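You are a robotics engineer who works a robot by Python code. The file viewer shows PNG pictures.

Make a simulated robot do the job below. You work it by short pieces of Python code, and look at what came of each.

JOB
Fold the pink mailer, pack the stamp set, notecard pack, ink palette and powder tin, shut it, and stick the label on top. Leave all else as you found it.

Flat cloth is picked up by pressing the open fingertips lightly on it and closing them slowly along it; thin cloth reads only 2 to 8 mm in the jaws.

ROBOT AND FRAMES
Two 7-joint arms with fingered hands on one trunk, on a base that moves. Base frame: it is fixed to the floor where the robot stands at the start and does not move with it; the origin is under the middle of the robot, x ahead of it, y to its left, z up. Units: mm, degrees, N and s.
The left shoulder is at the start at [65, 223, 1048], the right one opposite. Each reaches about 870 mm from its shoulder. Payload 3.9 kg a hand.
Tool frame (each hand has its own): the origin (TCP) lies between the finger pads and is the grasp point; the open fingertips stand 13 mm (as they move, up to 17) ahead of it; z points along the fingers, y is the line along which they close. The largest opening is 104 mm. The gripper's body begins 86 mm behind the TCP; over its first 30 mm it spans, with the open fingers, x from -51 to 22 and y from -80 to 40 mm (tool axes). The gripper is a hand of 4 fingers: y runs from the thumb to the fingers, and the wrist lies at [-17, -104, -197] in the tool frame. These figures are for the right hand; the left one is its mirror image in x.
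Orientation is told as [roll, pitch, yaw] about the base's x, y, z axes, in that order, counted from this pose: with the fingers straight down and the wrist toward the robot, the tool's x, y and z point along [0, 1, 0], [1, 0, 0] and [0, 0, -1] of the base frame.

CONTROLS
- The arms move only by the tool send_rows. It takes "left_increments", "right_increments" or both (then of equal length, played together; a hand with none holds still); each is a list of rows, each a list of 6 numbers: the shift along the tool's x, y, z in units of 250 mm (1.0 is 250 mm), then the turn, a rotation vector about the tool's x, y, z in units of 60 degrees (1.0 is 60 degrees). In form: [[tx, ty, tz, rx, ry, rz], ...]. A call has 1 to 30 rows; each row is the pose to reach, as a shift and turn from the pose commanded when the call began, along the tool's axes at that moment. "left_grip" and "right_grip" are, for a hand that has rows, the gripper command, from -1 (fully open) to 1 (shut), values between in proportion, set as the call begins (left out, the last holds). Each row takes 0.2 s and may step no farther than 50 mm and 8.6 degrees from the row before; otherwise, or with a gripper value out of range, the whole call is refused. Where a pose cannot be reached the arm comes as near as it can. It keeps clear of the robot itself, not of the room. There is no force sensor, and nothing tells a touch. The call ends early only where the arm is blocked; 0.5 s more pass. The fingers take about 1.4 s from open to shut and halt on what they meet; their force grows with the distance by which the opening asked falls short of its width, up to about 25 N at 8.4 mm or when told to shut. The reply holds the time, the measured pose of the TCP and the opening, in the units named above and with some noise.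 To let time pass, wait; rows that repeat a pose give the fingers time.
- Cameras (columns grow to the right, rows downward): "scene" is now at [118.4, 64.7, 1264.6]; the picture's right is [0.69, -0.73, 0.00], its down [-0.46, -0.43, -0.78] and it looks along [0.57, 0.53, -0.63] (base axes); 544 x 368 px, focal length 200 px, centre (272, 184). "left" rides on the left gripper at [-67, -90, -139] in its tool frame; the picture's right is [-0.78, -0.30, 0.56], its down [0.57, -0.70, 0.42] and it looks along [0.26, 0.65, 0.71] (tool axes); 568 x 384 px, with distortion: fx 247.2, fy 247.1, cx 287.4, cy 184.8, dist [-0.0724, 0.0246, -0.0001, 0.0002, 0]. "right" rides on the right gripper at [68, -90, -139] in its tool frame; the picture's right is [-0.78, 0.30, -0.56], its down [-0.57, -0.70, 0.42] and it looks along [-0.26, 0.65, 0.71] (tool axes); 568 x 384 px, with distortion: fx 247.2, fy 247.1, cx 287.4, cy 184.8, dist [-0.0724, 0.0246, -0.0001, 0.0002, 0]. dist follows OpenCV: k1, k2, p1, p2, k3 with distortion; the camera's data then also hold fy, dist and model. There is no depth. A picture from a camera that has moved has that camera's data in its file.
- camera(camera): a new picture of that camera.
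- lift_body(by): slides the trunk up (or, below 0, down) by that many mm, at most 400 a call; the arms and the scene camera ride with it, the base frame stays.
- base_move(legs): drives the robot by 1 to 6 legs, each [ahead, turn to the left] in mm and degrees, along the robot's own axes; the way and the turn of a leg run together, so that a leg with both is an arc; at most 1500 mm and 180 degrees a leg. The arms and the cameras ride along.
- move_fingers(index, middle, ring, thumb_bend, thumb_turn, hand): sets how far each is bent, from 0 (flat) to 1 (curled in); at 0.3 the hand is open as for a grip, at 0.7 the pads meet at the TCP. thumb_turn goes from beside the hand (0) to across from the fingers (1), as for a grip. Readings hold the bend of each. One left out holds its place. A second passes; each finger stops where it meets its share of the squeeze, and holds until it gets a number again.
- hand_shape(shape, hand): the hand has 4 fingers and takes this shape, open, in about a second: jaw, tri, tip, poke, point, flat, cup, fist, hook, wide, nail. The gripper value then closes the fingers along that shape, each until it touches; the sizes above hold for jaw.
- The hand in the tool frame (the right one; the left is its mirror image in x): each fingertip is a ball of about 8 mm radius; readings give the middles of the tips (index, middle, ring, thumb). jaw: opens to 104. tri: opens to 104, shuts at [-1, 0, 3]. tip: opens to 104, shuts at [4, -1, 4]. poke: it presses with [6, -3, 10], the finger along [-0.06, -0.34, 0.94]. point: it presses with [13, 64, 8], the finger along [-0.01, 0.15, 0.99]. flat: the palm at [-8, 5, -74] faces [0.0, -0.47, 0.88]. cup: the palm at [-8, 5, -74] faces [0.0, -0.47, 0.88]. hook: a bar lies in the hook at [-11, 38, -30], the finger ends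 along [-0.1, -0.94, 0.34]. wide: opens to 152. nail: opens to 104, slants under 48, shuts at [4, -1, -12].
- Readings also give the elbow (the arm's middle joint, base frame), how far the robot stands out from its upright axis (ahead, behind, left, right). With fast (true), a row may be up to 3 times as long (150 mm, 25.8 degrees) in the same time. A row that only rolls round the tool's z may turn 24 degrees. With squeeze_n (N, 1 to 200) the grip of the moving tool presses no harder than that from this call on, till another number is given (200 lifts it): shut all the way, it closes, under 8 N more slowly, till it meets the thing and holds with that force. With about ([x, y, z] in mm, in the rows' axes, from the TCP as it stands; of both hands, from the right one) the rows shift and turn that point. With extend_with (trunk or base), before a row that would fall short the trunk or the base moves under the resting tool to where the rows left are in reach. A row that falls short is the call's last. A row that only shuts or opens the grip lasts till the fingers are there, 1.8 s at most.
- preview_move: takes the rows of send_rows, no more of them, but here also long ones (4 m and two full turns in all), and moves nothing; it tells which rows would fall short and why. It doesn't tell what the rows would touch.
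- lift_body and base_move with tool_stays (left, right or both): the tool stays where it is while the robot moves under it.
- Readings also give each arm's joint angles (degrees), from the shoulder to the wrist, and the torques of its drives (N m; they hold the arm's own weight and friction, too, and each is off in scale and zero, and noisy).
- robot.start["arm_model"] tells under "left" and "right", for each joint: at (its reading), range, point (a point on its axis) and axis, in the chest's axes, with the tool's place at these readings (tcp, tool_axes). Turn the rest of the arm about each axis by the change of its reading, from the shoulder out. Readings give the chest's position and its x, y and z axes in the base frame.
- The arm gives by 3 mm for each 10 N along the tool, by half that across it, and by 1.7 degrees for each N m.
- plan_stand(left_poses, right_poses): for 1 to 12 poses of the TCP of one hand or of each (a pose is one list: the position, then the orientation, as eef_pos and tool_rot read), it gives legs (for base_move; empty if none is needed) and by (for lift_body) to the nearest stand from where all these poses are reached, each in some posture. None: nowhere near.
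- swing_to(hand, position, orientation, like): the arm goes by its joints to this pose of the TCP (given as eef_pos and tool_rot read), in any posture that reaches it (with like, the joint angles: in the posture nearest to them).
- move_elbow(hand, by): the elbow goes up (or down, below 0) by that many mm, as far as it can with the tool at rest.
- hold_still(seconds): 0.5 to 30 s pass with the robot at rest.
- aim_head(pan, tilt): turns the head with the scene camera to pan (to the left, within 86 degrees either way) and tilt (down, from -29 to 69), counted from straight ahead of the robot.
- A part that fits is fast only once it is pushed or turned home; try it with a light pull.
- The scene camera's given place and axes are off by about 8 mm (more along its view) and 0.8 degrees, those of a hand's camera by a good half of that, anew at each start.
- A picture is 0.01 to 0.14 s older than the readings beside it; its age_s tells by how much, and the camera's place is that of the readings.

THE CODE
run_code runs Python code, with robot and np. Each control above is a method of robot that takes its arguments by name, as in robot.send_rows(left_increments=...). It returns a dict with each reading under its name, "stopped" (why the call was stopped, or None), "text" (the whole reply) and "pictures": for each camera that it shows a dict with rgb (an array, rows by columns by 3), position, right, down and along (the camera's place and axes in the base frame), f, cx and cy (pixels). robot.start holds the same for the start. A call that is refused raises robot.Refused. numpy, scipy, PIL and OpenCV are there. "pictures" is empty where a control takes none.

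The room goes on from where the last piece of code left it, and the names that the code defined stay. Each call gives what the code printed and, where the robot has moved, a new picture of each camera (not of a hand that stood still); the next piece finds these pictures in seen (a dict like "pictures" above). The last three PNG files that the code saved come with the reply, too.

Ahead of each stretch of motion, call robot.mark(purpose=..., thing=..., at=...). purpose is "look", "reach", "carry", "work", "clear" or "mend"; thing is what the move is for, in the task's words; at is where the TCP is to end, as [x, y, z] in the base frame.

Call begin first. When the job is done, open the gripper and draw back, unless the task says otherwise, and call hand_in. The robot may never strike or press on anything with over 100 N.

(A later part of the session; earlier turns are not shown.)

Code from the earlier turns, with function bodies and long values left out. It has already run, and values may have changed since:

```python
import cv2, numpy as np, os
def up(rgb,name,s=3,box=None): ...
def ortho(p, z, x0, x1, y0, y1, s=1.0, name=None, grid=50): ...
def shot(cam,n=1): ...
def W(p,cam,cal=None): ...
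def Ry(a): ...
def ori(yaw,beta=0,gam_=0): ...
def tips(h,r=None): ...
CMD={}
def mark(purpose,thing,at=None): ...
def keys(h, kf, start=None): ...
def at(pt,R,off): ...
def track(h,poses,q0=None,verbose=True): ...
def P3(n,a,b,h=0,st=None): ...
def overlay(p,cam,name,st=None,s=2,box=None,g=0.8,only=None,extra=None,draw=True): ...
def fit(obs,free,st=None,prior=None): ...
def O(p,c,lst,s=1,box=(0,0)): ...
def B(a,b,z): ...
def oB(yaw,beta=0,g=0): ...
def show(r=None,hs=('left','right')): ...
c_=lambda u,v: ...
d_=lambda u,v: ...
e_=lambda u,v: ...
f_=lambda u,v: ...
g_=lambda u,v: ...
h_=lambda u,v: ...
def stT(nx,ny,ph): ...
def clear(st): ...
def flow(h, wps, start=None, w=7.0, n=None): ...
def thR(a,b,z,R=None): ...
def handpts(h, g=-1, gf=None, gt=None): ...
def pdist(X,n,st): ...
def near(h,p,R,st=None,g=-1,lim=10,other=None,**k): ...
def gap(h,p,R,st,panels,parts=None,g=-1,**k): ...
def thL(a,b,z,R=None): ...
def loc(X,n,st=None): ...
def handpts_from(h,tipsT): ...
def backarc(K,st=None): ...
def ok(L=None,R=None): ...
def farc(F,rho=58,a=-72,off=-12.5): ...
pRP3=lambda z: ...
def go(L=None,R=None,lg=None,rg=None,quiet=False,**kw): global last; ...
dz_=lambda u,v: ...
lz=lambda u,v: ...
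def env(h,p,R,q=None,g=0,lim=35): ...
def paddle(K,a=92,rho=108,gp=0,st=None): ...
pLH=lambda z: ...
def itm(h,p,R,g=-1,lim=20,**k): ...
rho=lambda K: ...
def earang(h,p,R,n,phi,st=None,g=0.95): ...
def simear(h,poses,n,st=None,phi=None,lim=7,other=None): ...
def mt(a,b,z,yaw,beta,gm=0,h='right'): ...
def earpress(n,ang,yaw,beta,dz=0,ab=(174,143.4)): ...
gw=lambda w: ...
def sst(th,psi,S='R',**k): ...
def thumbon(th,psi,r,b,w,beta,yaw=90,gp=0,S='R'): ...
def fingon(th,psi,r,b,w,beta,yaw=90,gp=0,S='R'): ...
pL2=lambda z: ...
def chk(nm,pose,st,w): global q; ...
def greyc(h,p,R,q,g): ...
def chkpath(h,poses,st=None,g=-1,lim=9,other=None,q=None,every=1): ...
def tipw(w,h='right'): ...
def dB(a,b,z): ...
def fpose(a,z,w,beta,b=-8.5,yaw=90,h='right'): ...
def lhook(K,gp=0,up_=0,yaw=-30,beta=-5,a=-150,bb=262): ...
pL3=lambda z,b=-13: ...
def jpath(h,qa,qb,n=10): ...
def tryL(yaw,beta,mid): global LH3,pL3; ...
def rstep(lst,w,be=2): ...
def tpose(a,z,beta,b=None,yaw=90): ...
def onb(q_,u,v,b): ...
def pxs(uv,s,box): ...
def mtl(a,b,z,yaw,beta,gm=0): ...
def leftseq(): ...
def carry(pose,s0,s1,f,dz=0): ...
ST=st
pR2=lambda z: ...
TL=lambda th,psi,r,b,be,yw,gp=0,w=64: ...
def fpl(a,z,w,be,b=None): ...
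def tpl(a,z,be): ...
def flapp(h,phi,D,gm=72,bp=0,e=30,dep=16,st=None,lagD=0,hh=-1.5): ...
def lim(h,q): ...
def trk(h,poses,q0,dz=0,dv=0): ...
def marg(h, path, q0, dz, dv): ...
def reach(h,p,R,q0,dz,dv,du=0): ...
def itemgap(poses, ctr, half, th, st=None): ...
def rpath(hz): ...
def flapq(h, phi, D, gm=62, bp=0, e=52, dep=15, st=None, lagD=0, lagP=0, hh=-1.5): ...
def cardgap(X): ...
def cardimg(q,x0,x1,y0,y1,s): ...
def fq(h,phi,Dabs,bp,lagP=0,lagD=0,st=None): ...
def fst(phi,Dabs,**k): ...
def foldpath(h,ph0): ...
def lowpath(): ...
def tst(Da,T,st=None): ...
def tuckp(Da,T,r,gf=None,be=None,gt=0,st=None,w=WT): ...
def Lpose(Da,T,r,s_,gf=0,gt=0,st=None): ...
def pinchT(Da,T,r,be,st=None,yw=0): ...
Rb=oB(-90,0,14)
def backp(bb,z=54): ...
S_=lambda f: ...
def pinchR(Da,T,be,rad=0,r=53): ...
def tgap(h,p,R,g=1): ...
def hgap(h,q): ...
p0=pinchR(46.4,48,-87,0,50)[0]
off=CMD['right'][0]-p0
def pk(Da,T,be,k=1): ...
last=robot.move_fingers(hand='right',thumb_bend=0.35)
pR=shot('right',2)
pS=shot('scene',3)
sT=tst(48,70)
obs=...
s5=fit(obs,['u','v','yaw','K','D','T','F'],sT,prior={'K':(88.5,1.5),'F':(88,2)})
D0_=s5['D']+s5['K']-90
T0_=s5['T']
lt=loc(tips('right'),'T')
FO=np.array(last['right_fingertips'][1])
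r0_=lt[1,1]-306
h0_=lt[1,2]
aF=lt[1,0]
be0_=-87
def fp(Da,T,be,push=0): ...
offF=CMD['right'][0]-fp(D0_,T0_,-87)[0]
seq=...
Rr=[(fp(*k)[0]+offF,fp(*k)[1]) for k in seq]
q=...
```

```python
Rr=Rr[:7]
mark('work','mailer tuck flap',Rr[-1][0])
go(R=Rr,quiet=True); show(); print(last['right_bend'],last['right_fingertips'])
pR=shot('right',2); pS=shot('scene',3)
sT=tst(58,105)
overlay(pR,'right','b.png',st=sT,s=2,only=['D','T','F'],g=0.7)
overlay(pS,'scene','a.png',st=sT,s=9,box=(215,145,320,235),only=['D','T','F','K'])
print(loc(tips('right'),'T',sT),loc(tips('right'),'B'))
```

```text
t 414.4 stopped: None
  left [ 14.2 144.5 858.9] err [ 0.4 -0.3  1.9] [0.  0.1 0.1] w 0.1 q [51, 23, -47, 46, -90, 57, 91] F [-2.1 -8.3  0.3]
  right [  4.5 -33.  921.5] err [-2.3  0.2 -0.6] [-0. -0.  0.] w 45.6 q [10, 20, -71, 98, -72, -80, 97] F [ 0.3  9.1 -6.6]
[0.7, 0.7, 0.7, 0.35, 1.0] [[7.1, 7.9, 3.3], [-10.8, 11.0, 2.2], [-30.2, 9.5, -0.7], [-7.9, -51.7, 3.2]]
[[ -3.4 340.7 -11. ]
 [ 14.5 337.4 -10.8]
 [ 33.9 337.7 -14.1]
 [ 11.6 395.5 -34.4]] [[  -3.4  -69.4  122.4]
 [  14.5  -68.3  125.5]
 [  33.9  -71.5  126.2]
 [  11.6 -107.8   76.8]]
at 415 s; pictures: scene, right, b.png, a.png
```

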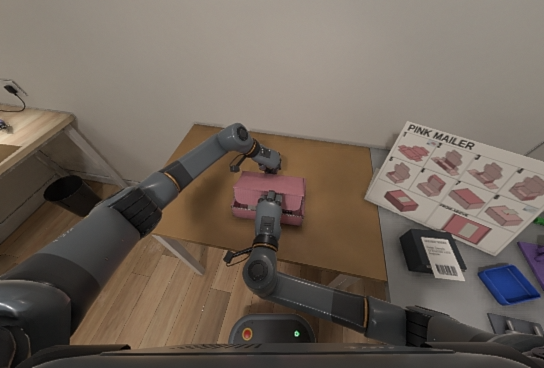

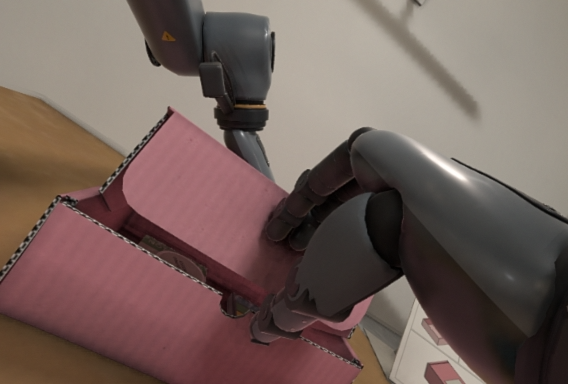

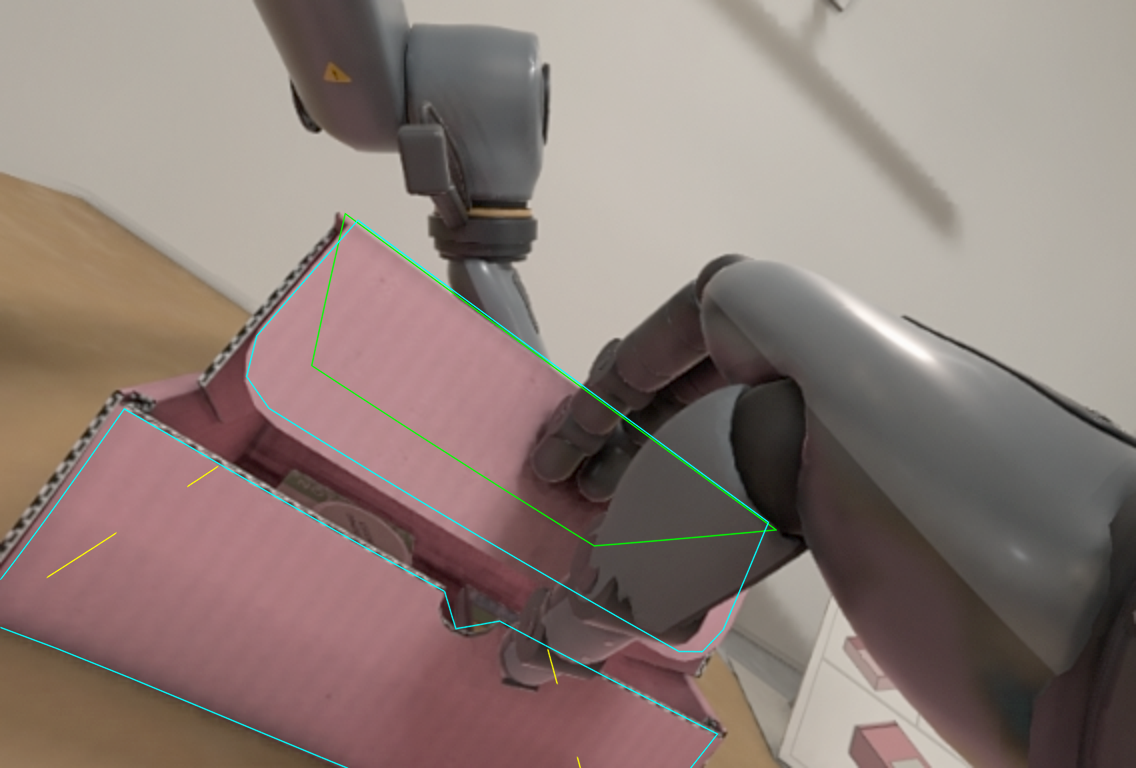

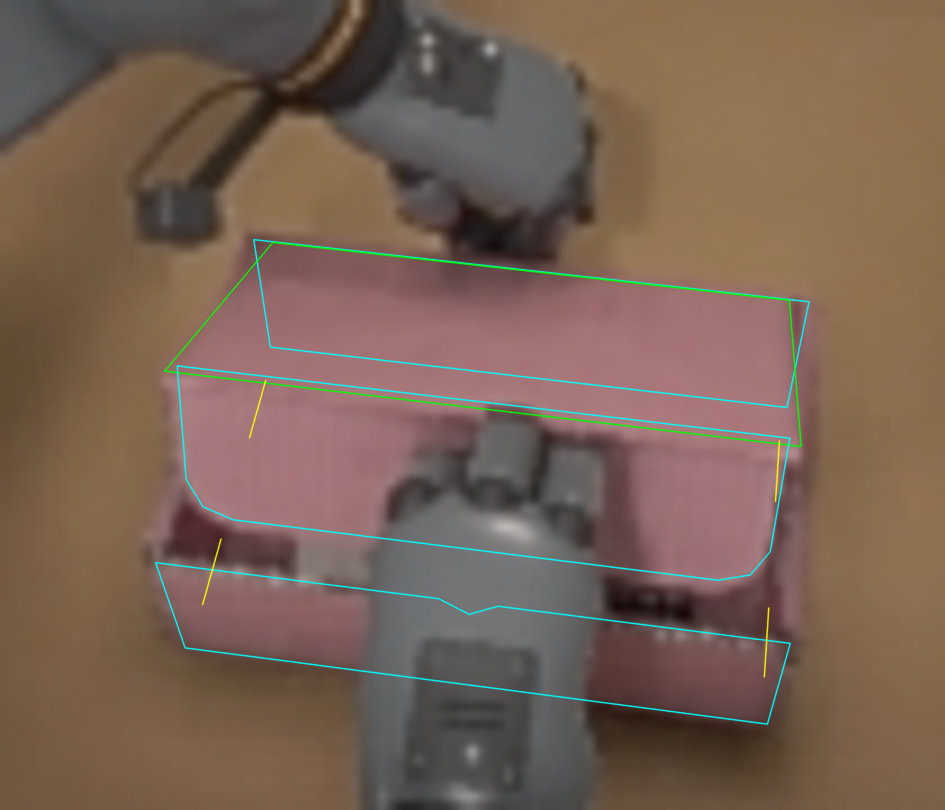

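```python
overlay(pR,'right','b.png',st=sT,s=4,box=(30,90,390,384),draw=False,g=0.7)
obs=O(pR,'right',[('D',(-109.5,306,-3),(339,213)),('T',(-105.5,357,-3),(249,347)),('T',(-89,373.5,-3),(272,424)),('T',(89,373.5,-3),(680,662)),('F',(-11,-151.3,-1.5),(443,592)),('F',(-117.5,-151.3,-1.5),(122,402)),('F',(117.5,-151.3,-1.5),(720,733)),('dL',(-174,278,-1.5),(203,385))],2)
obs+=O(pS,'scene',[('K',(-117.5,151.5,-3),(246,237)),('K',(117.5,151.5,-3),(817,300)),('F',(117.5,-151.3),(797,640)),('F',(-117.5,-151.3),(148,550)),('B',(120,-79,-3),(770,730)),('B',(-120,-79,-3),(175,645)),('D',(-109.5,306,-3),(165,378)),('D',(109.5,306,-3),(802,450)),('T',(-89,373.5,-3),(225,533)),('T',(89,373.5,-3),(715,590))],9,(215,145))
s6=fit(obs,['u','v','yaw','K','D','T','F'],sT,prior={'K':(88.5,1.5),'F':(88,2)})
print('Dabs',s6['D']+s6['K']-90); print('tip outer',loc(P3('T',0,373.5,-3,s6),'B',s6),'wall top inner',loc(P3('F',0,-151.3,0,s6),'B',s6)); print(loc(tips('right'),'T',s6))
overlay(pR,'right','a.png',st=s6,s=4,box=(30,90,390,384),only=['D','T','F','dL'],g=0.7)
```

```text
{'u': (13.6, 0.4), 'v': (43.0, 1.6), 'yaw': (-9.5, 0.4), 'K': (89.5, 1.3), 'D': (59.9, 1.3), 'T': (107.4, 1.7), 'F': (88.8, 1.3)} res [2.1, 0.2, -1.0, -1.5, -6.0, -2.9, -1.8, -0.1, 0.7, -0.1, 0.8, 3.4, -0.9, 1.1, 0.2, 1.5, 1.0, -0.0, -0.8, -0.0, -0.8, 0.1, 0.9, 1.0, 0.3, 0.2, 0.4, 0.8, -0.2, -0.3, -0.1, 0.3, 0.8, -0.5, 0.2, 0.1, 0.6, 0.4]
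Dabs 59.30950410968953
tip outer [  0.  -70.1  84.5] wall top inner [ -0.  -79.1  70.8]
[[ -3.5 336.3 -10.4]
 [ 14.4 333.  -10. ]
 [ 33.8 333.  -13.2]
 [ 11.6 389.4 -37.3]]
at 415 s; pictures: b.png, a.png
```

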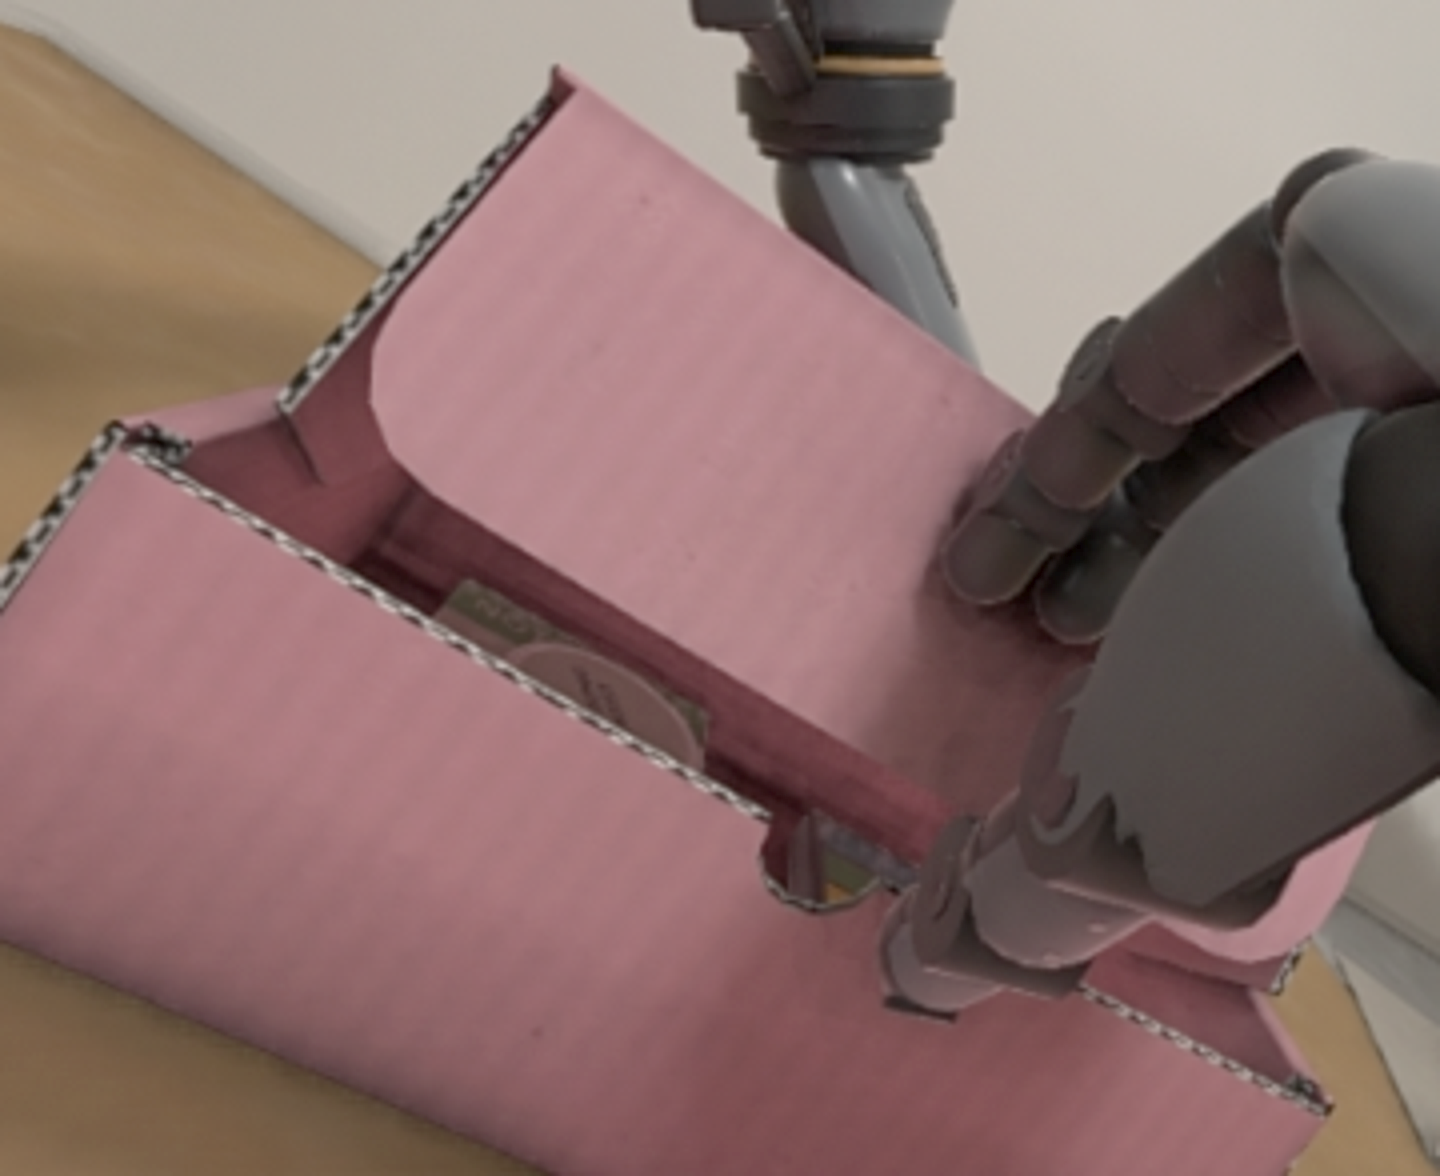

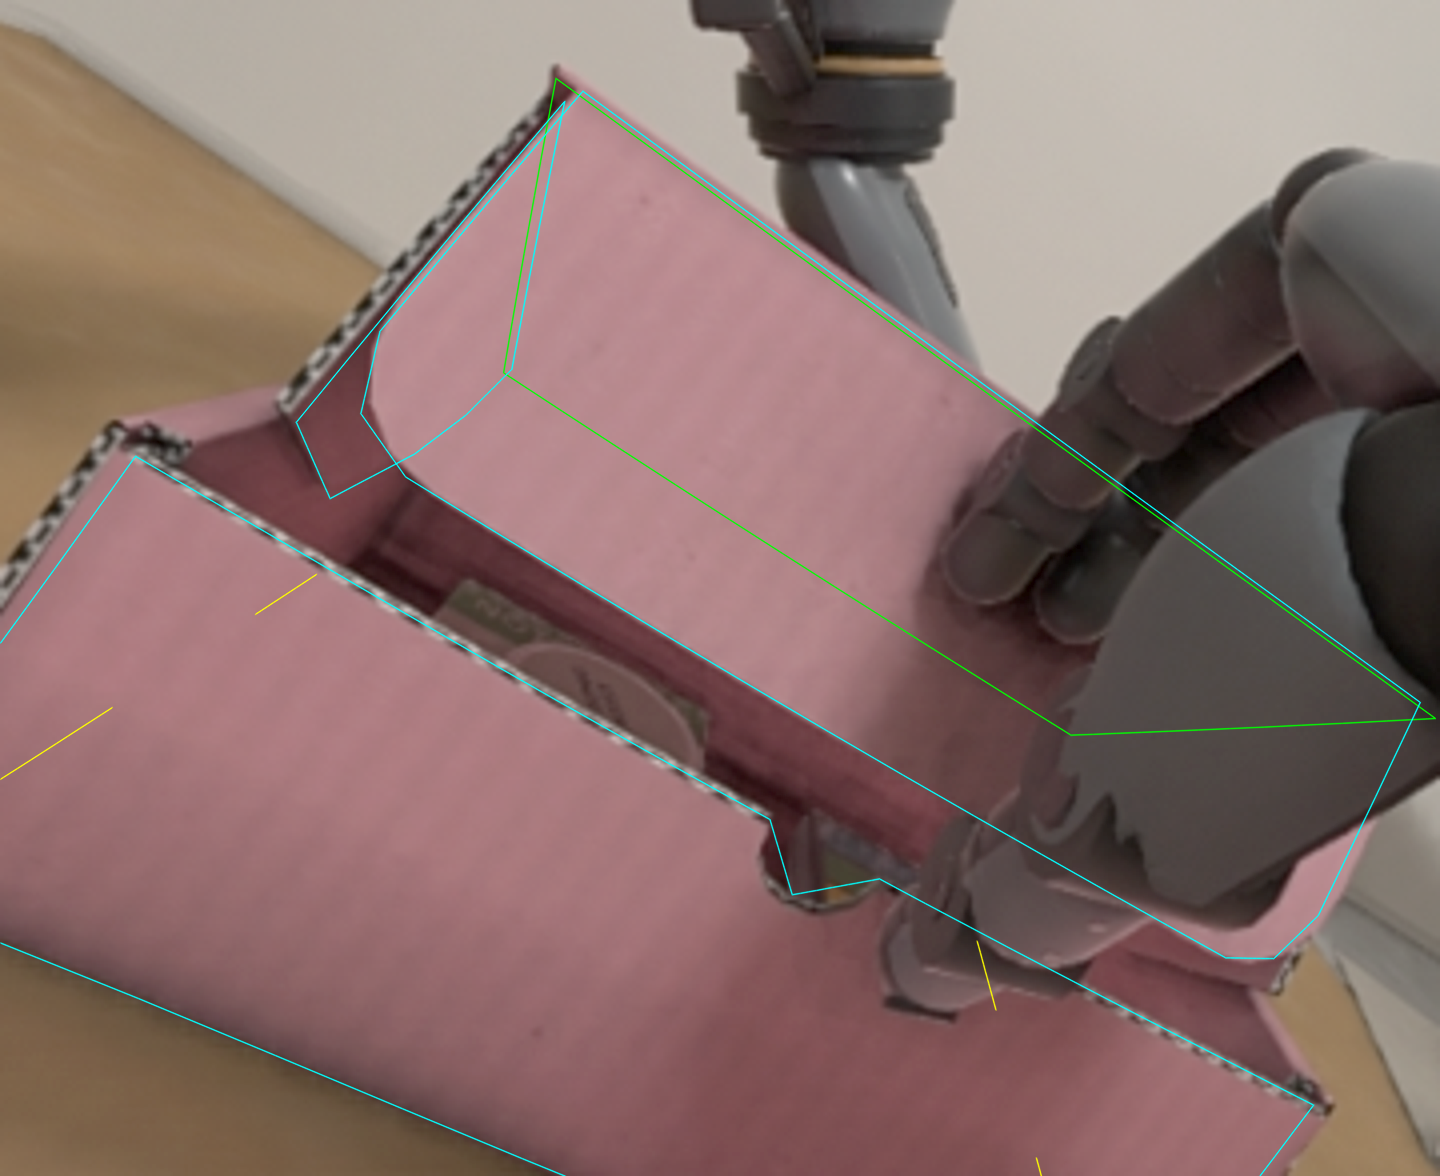

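```python
ST.update(s6); D0_=ST['D']+ST['K']-90; T0_=ST['T']; lt=loc(tips('right'),'T'); FO=np.array(last['right_fingertips'][1]); r0_=lt[1,1]-306; h0_=lt[1,2]; aF=lt[1,0]; be0_=-50
offF=CMD['right'][0]-fp(D0_,T0_,-50)[0]; print(offF.round(1))
seq=[(61.5,107.8,-49.5),(64,108,-49),(66.5,107.5,-48.5),(69,106.5,-48),(71,105,-48)]
Rr=[(fp(*k)[0]+offF,fp(*k)[1]) for k in seq]
q=np.array(last['right_joint angles'])
for k,(p,R) in zip(seq,Rr):
    q=track('right',[(p,R)],q,verbose=False); s=tst(*k[:2])
    print(k,loc(p-offF+R@FO,'B'),'tip',loc(P3('T',0,373.5,-3,s),'B')[1:],q.round().astype(int).tolist(),hgap('right',q),near('right',p,R,st=s,g=1,gt=-0.6,lim=16),env('right',p,R,q))
if ok(R=Rr):
    mark('work','mailer tuck flap',Rr[-1][0])
    go(R=Rr,quiet=True); show(); print(last['right_fingertips'])
    pR=shot('right',2); pS=shot('scene',3)
    sT=tst(71,105)
    overlay(pR,'right','b.png',st=sT,s=2,only=['D','T','F'],g=0.7)
    overlay(pS,'scene','a.png',st=sT,s=9,box=(215,145,320,235),only=['D','T','F','K'])
    print(loc(tips('right'),'T',sT),loc(tips('right'),'B'))
```

```text
[ 2.3 -0.2  0.6]
(61.5, 107.8, -49.5) [ 14.4 -69.4 120.2] tip [-70.1  78.7] [9, 20, -71, 98, -73, -80, 98] 105 idx/D+:11 mid/D+:11 rng/D+:13 idx/T-:-1 mid/T-:-1 rng/T-:1 
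(64, 108, -49) [ 14.4 -71.2 114. ] tip [-70.   72.1] [9, 20, -70, 98, -73, -79, 98] 102 idx/D+:10 mid/D+:10 rng/D+:12 idx/T-:-1 mid/T-:-1 rng/T-:1 
(66.5, 107.5, -48.5) [ 14.4 -73.1 107.8] tip [-70.5  65.6] [8, 20, -70, 97, -73, -79, 99] 100 idx/D+:9 mid/D+:9 rng/D+:11 idx/T-:-1 idxP/T-:15 mid/T-:-1 midP/T-:15 rng/T-:2 
(69, 106.5, -48) [ 14.4 -75.  101.5] tip [-71.3  59.2] [7, 20, -70, 96, -73, -78, 99] 98 idx/D+:8 idxP/D-:16 mid/D+:8 midP/D-:16 rng/D+:10 idx/T-:-1 idxP/T-:15 mid/T-:-1 midP/T-:15 rng/T-:2 
(71, 105, -48) [ 14.4 -76.6  96.4] tip [-72.6  54.1] [7, 19, -70, 95, -74, -78, 100] 95 mid/F+:15 idx/D+:8 idxP/D-:16 mid/D+:8 midP/D-:16 rng/D+:10 idx/T-:-1 idxP/T-:15 mid/T-:-1 midP/T-:15 rng/T-:2 
steps {'right': (np.float64(6.5), np.float64(0.5))} 5
every row is in reach
right fingertips at the last pose, as now bent (base frame): [[734.0, 412.0, 895.0], [751.0, 418.0, 898.0], [770.0, 420.0, 899.0], [759.0, 378.0, 852.0]]
t 418.4 stopped: None
  left [ 14.5 146.9 859.4] err [0.7 2.1 2.4] [0.  0.1 0.1] w 0.1 q [51, 23, -47, 46, -90, 57, 91] F [-2.  -9.3  0.1]
  right [  5.  -42.2 893.6] err [-0.3  0.1  0.3] [ 0.2 -0.4  0.2] w 46.1 q [9, 20, -72, 95, -73, -80, 100] F [-0.   9.6 -5.7]
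[[7.9, 8.6, 4.0], [-11.4, 6.1, -1.0], [-30.2, 9.5, -0.7], [-7.9, -51.7, 3.2]]
[[ -2.4 333.6  -9.9]
 [ 16.9 332.4 -15.3]
 [ 35.7 329.8 -13. ]
 [ 13.8 380.8 -47.4]] [[  -2.4  -76.7   94.3]
 [  16.9  -82.    95.9]
 [  35.7  -79.5   98.3]
 [  13.8 -117.4   49.9]]
at 419 s; pictures: scene, right, b.png, a.png
```

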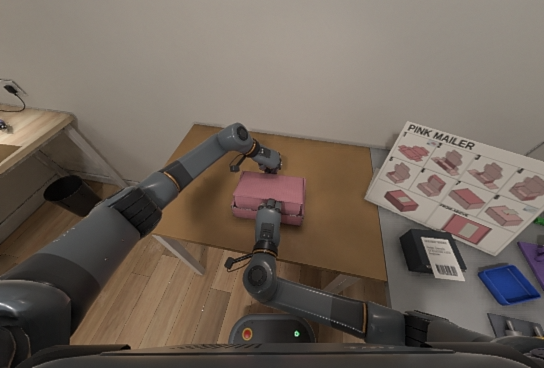

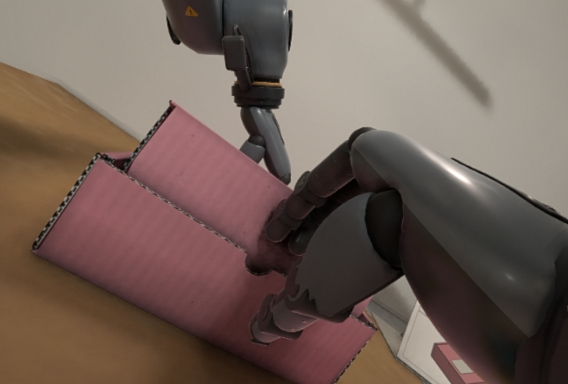

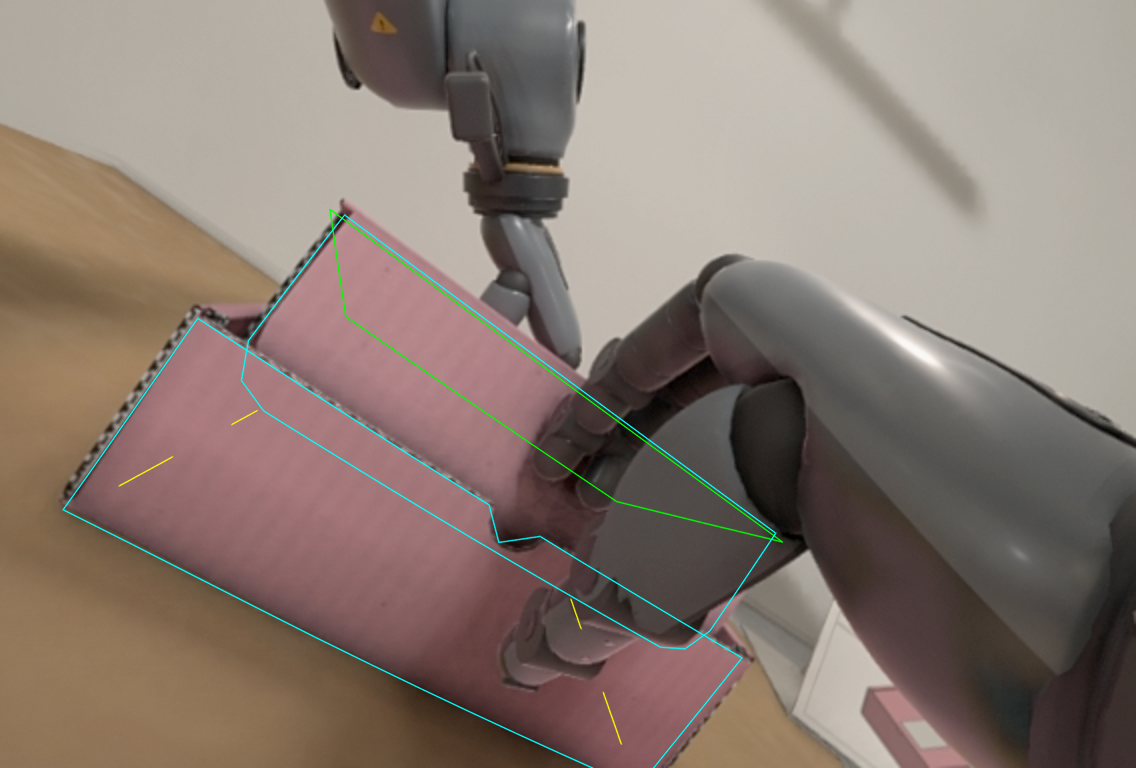

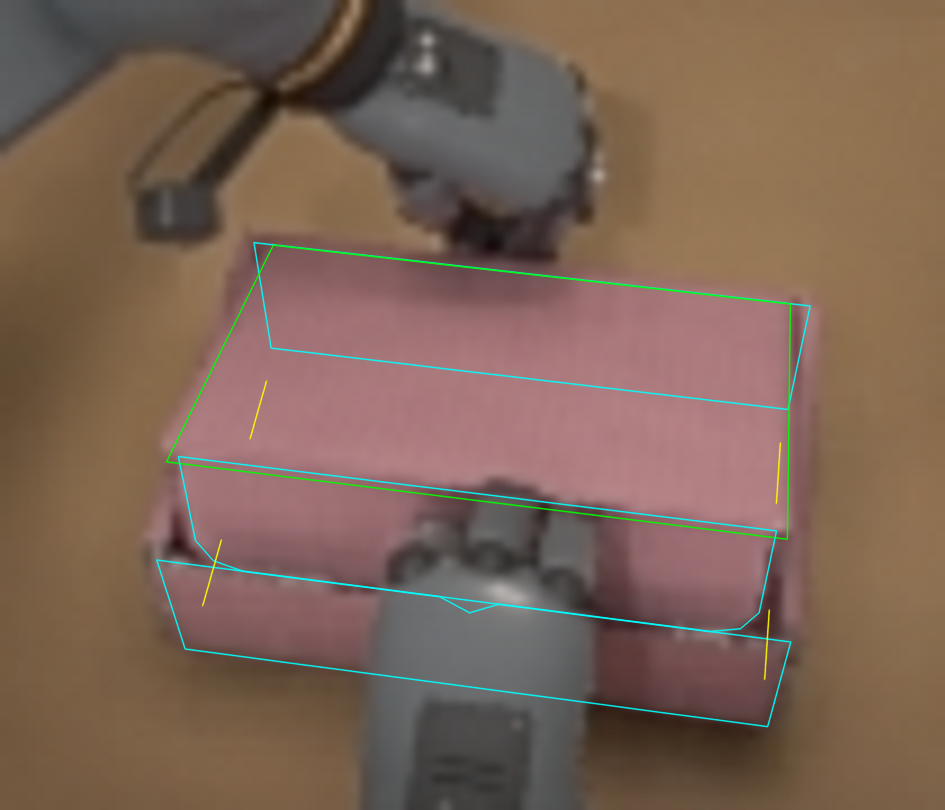

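```python
ST['v']=44.5; ST['D']=70.2; ST['T']=106
print('left cmd',loc(CMD['left'][0],'B'),last['left_fingertips'])
IO=np.array([-7.1,7,4.3])
def lidp(Da,s_=112,gap=0,g=4,a=-3):
    s=tst(Da,100); R=oB(-90,0,g); return at(P3('D',a,151.5+s_,-11-gap,s),R,IO),R
pr,Rr0=CMD['right']
Rr=keys('right',[(2,pr+dB(0,-3.5,-8),Rr0),(3,pr+dB(0,-4.5,-10),Rr0)])
pl=CMD['left'][0]
Ll=keys('left',[(1,pl+dB(0,1,0),Rb),(3,pl+dB(0,10,22),Rb),(5,B(-8,82,803+112),oB(-90,0,10)),(7,B(-9,20,803+134),oB(-90,0,6)),(9,*lidp(73,gap=10)),(10,*lidp(73,gap=2)),(11,*lidp(73,gap=-1))])
q=chkpath('left',Ll,st=tst(72,103),g=1,lim=12,other=(Rr[-1][0],Rr[-1][1],0.5))
chkpath('left',[lidp(d) for d in(78,84,91)],st=[tst(d,95) for d in(78,84,91)],g=1,q=q,other=(Rr[-1][0],Rr[-1][1],0.5))
ok(L=Ll,R=Rr)
```

```text
left cmd [-16.4  98.9  54. ] [[-7.1, 4.9, 4.5], [10.7, 4.1, 3.9], [30.1, 5.4, 0.8], [1.3, -2.8, 2.3]]
0 [-16 100  54] [51, 23, -47, 46, -90, 57, 91] idx/K-:-1 idxP/K-:3 th/K-:0 thP/K-:-2 idx/D-:-1 idxP/D-:2 th/D-:2 thP/D-:-2   
1 [-17 105  62] [52, 23, -47, 45, -90, 57, 91] idx/K-:5 th/K-:6 thP/K-:5 idx/D-:6 idxP/D-:11 th/D-:7 thP/D-:6   
2 [-16 109  76] [54, 23, -47, 45, -89, 58, 92]    
3 [-13 100  94] [55, 24, -48, 47, -88, 62, 94]    
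4 [ -8  82 112] [55, 27, -48, 52, -88, 65, 97]    
5 [ -8  52 126] [53, 32, -48, 62, -88, 67, 103]    
6 [ -9  20 134] [50, 36, -49, 71, -88, 68, 108]    
7 [-10  -2 132] [48, 38, -49, 76, -88, 67, 111]    
8 [-10 -15 127] [47, 39, -50, 79, -87, 67, 112] idx/D-:8 th/D-:12   
9 [-10 -17 120] [47, 39, -50, 79, -87, 66, 112] idx/D-:0 mid/D-:7 th/D-:4   
10 [-10 -18 117] [46, 40, -51, 79, -87, 66, 112] idx/D-:-3 mid/D-:4 th/D-:1   
0 [-10 -21 108] [46, 40, -51, 79, -87, 65, 111] idx/D-:0 mid/D-:5 th/D-:3 idx/OTHER idx:32   
1 [-10 -24  97] [45, 39, -52, 78, -88, 64, 110] idx/D-:0 mid/D-:3 th/D-:3 idx/OTHER idx:27   
2 [-10 -26  83] [44, 39, -53, 77, -88, 63, 109] idx/D-:0 mid/D-:1 rng/D-:5 th/D-:2 idx/OTHER mid:24   
steps {'left': (np.float64(33.4), np.float64(3.0)), 'right': (np.float64(5.1), np.float64(0.0))} 11
every row is in reach
left fingertips at the last pose, as now bent (base frame): [[718.0, 461.0, 915.0], [713.0, 478.0, 917.0], [709.0, 496.0, 921.0], [708.0, 466.0, 918.0]]
right fingertips at the last pose, as now bent (base frame): [[735.0, 407.0, 885.0], [754.0, 408.0, 887.0], [771.0, 415.0, 890.0], [760.0, 374.0, 842.0]]
at 421 s; pictures: scene
```

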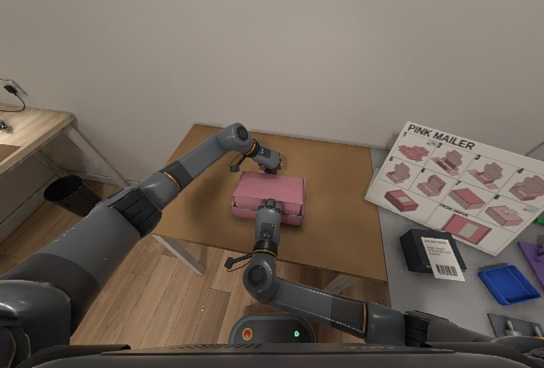

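```python
mark('reach','mailer lid',Ll[-1][0])
go(L=Ll,R=Rr,quiet=True); show(); print(last['right_fingertips'])
pR=shot('right',2); pS=shot('scene',3)
sT=tst(73,101)
overlay(pR,'right','b.png',st=sT,s=2,only=['D','T','F'],g=0.7)
overlay(pS,'scene','a.png',st=sT,s=9,box=(215,145,320,235),only=['D','T','F','K'])
print(loc(tips('left'),'D',sT),loc(tips('right'),'B'))
```

```text
t 423.9 stopped: None
  left [  1.2  26.8 922.2] err [ 0.5 -1.5  2.5] [-0.   0.  -0.1] w 0.1 q [45, 39, -48, 79, -89, 67, 112] F [-0.8 -1.7 -3.2]
  right [  4.2 -43.1 880.8] err [-0.4  3.6 -2.5] [-0.2  0.   0. ] w 47.9 q [8, 20, -72, 93, -73, -80, 102] F [-1.3  0.5 -0.2]
[[7.8, 8.6, 4.3], [-11.2, 8.1, -0.2], [-30.2, 9.5, -0.7], [-8.0, -52.3, 2.6]]
[[ -4.4 265.5 -11.8]
 [ -5.2 249.1 -18.8]
 [ -3.9 232.1 -28.6]
 [-12.1 258.4 -16.9]] [[  -2.6  -79.    81.3]
 [  16.4  -82.7   83.9]
 [  35.4  -82.1   85.3]
 [  13.2 -121.2   37.3]]
at 424 s; pictures: scene, right, left, b.png, a.png
```

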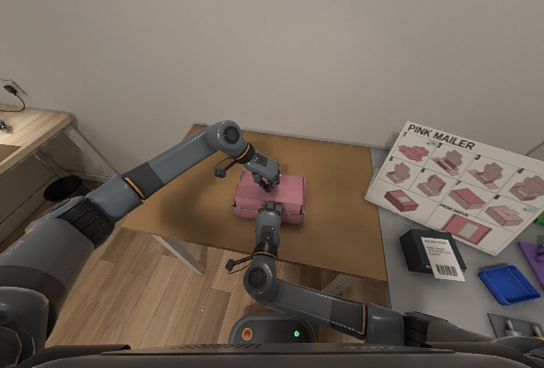

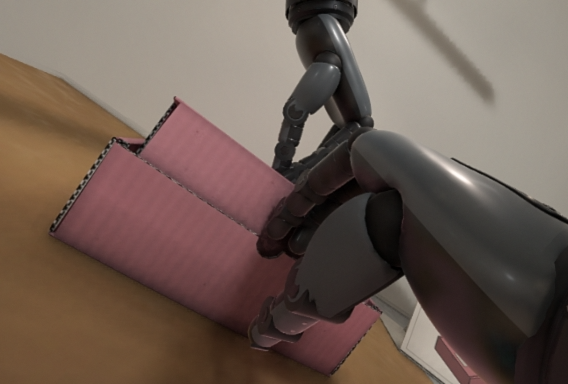

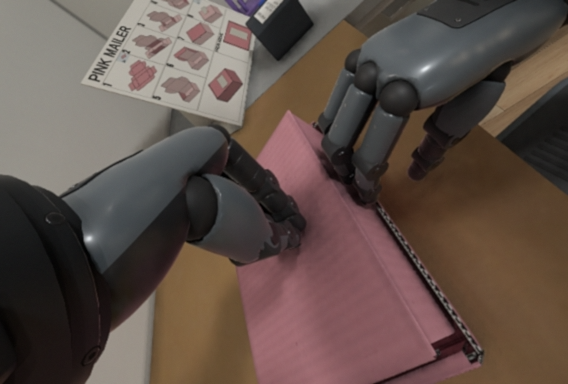

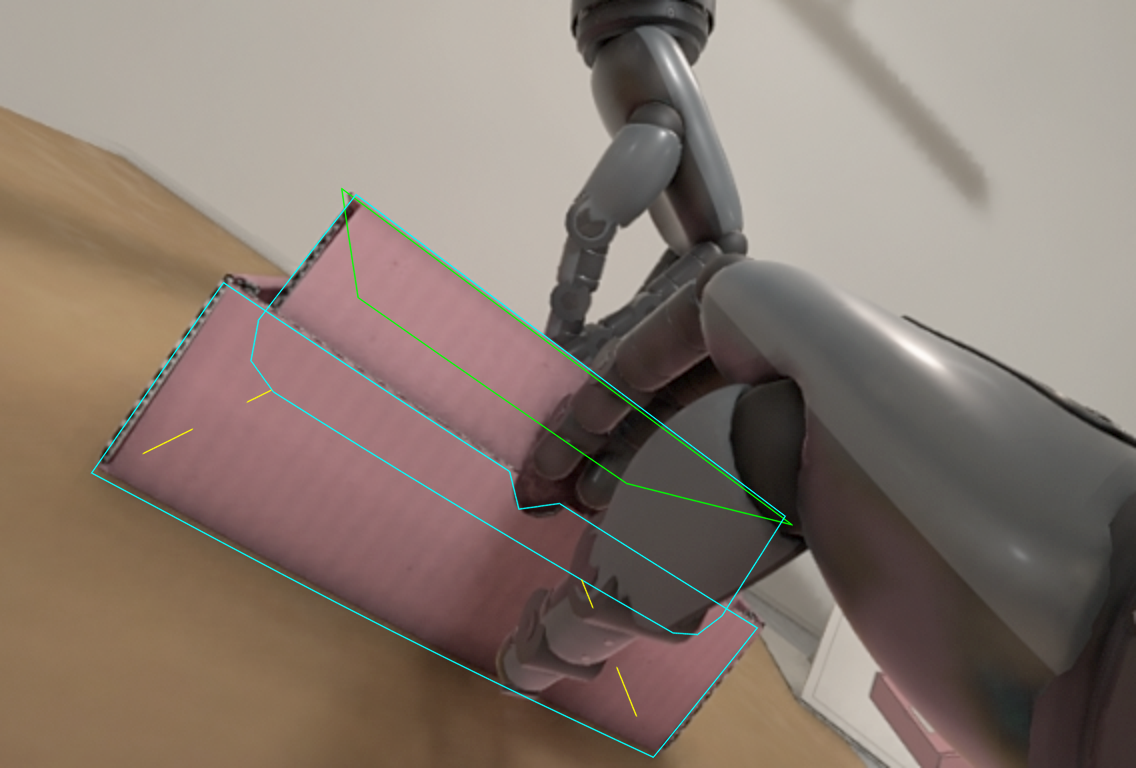

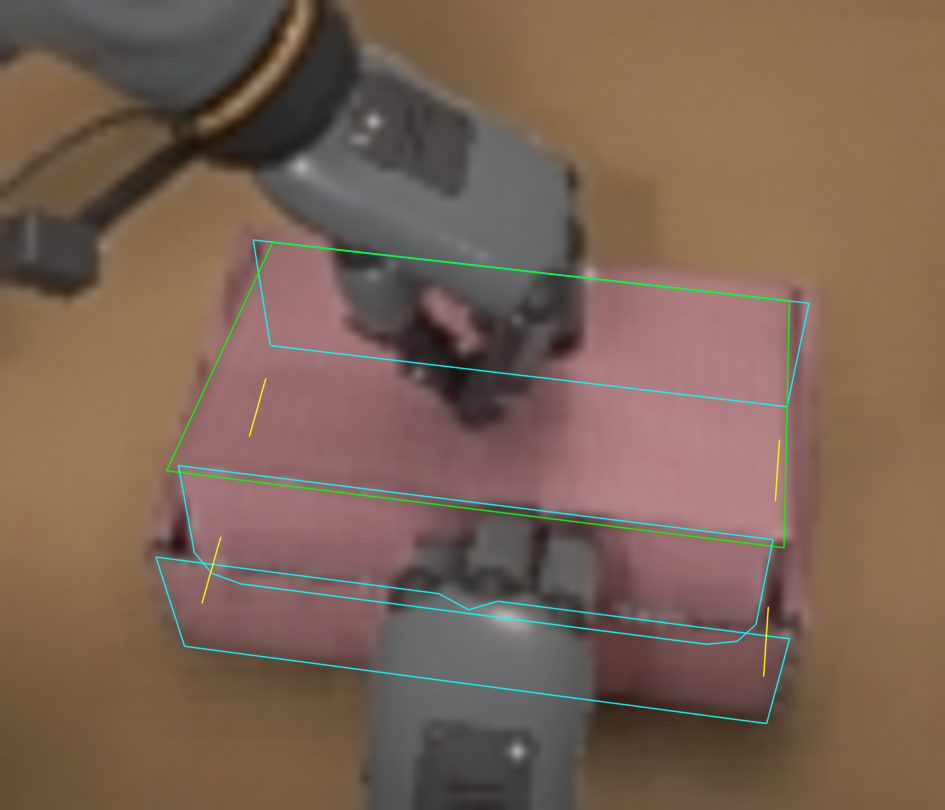

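```python
ST['v']=48.0; ST['D']=73.5; ST['T']=101
lt=loc(tips('left'),'D'); print(lt); sL_=lt[0,1]-151.5; aL=lt[0,0]
offL=CMD['left'][0]-lidp(73,sL_,0,4,aL)[0]; print(offL.round(1))
def lp(D,pr=0): p,R=lidp(D,sL_,-pr,4,aL); return p+offL,R
Ll=keys('left',[(1,*lp(73.5)),(2,*lp(76,1)),(6,*lp(87,2))])
pr,Rr0=CMD['right']
Rr=keys('right',[(1,pr+dB(0,-10,6),Rr0),(2,pr+dB(4,-30,22),Rr0),(6,np.array([95,-135,965.]),ori(-9,-48))])
chkpath('right',Rr,st=tst(75,100),g=0.2,lim=10,other=(Ll[-1][0],Ll[-1][1],1))
if ok(L=Ll,R=Rr):
    mark('work','mailer lid',Ll[-1][0])
    go(L=Ll,R=Rr,quiet=True); show(); print(last['left_fingertips'])
    pR=shot('right',2); pS=shot('scene',3); pL=shot('left',2)
    sT=tst(87,92)
    overlay(pR,'right','b.png',st=sT,s=2,only=['D','T','F'],g=0.7)
    overlay(pS,'scene','a.png',st=sT,s=9,box=(215,145,320,235),only=['D','T','F','K'])
    overlay(pL,'left','c.png',st=sT,s=2,only=['D','T','F'],g=0.7,draw=False)
    print(loc(tips('left'),'D',sT))
```

```text
[[ -3.8 268.8 -10.7]
 [ -4.6 252.4 -17.7]
 [ -3.3 235.4 -27.6]
 [-11.5 261.7 -15.8]]
[ 1.6  1.1 -2.5]
0 [   7 -105   86] [7, 20, -73, 95, -74, -81, 101] idx/D+:6 mid/D+:6 rng/D+:7 idx/T-:3 mid/T-:3 rng/T-:6 mid/OTHER idx:27   
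1 [  11 -125  102] [5, 20, -74, 100, -76, -82, 98]    
2 [  21 -140  118] [2, 22, -74, 105, -78, -83, 96]    
3 [  42 -153  133] [0, 27, -74, 111, -79, -83, 94]    
4 [  72 -162  148] [-3, 33, -74, 118, -80, -82, 94]    
5 [ 111 -167  162] [-6, 41, -72, 125, -80, -82, 95]    
steps {'left': (np.float64(6.1), np.float64(0.0)), 'right': (np.float64(41.2), np.float64(0.1))} 6
every row is in reach
left fingertips at the last pose, as now bent (base frame): [[720.0, 454.0, 886.0], [714.0, 471.0, 887.0], [711.0, 489.0, 891.0], [710.0, 459.0, 888.0]]
right fingertips at the last pose, as now bent (base frame): [[852.0, 366.0, 968.0], [872.0, 367.0, 970.0], [890.0, 373.0, 972.0], [879.0, 329.0, 924.0]]
t 428.1 stopped: None
  left [ -0.4  19.4 891.9] err [ 0.1 -1.6  2. ] [ 0.   0.1 -0.1] w 0.1 q [43, 38, -50, 78, -90, 65, 110] F [-0.2 -0.1 -3.4]
  right [  93.1 -132.1  964.9] err [-1.9  2.9 -0.1] [-0.5  0.3  0.1] w 48.9 q [-3, 42, -74, 126, -77, -84, 95] F [-0.9  0.1  0. ]
[[-7.4, 4.2, 4.7], [10.7, 4.1, 3.9], [30.1, 5.4, 0.8], [1.9, -2.0, 1.7]]
[[ -4.9 269.3  -8. ]
 [ -5.  251.4 -11. ]
 [ -3.6 232.5 -16.5]
 [-11.1 260.4 -12.2]]
at 429 s; pictures: scene, right, left, b.png, a.png, c.png
```

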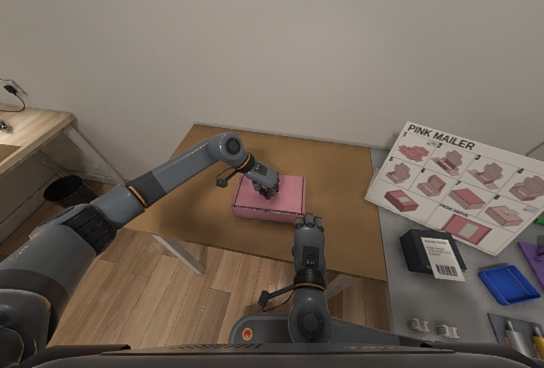

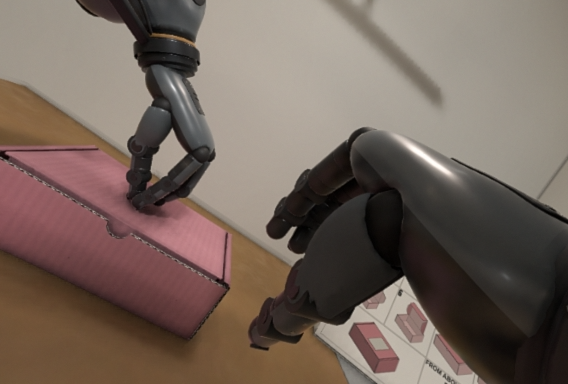

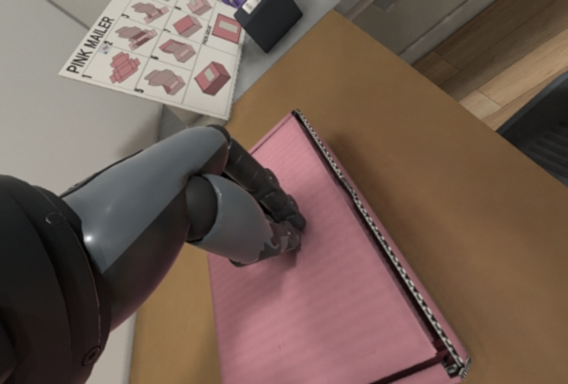

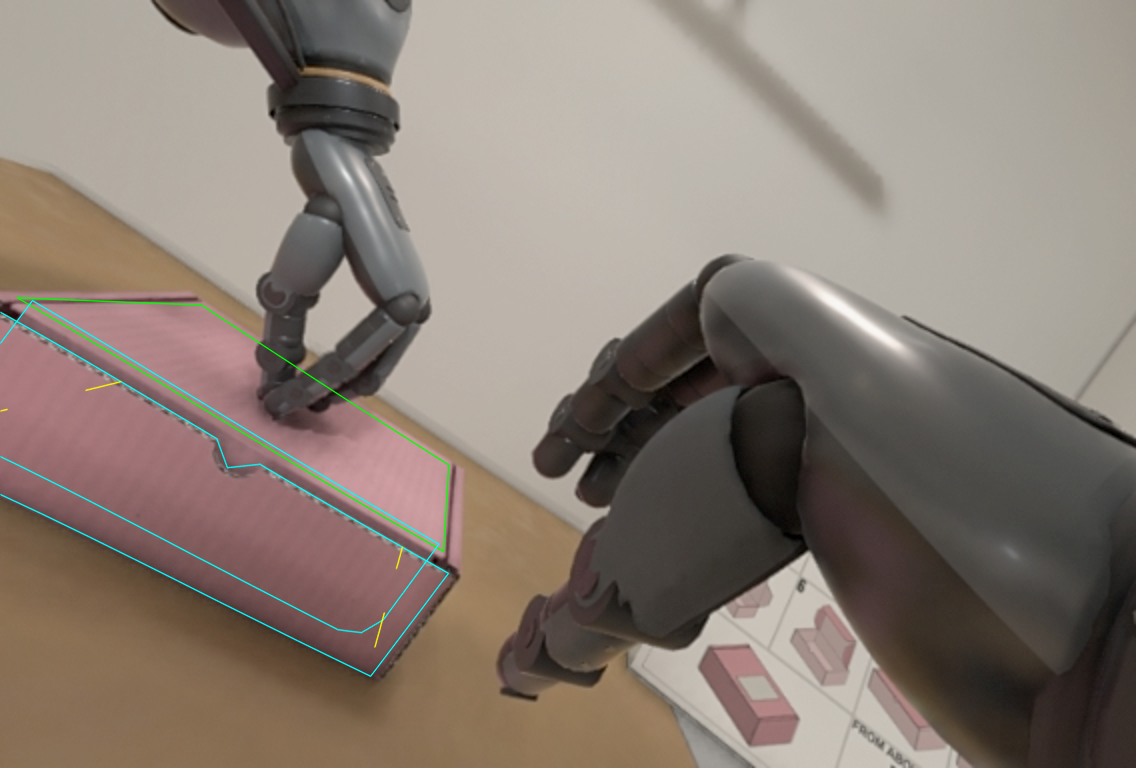

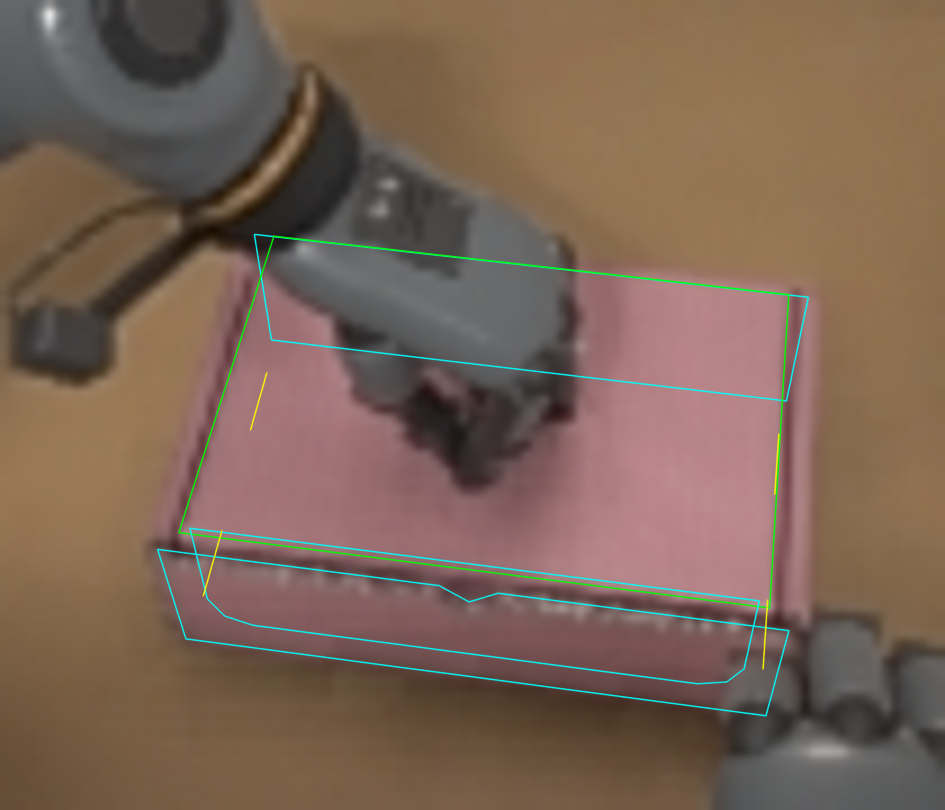

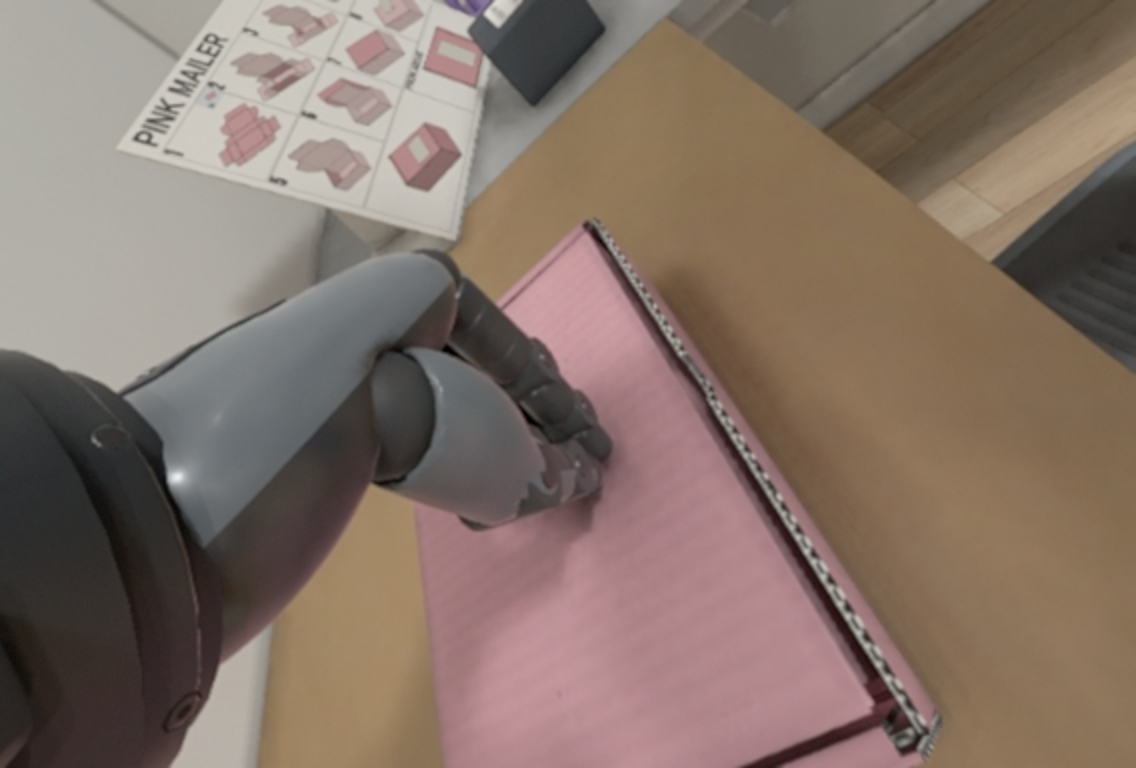

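```python
pS=shot('scene',8); q=W(pS,'scene')
up(pS['rgb'],'a.png',10,(390,215,490,295))
up(pS['rgb'],'b.png',7,(360,115,544,255))
ortho(q,872,400,620,-300,-80,4,'c.png',20)
```

```text
at 431 s; pictures: a.png, b.png, c.png
```

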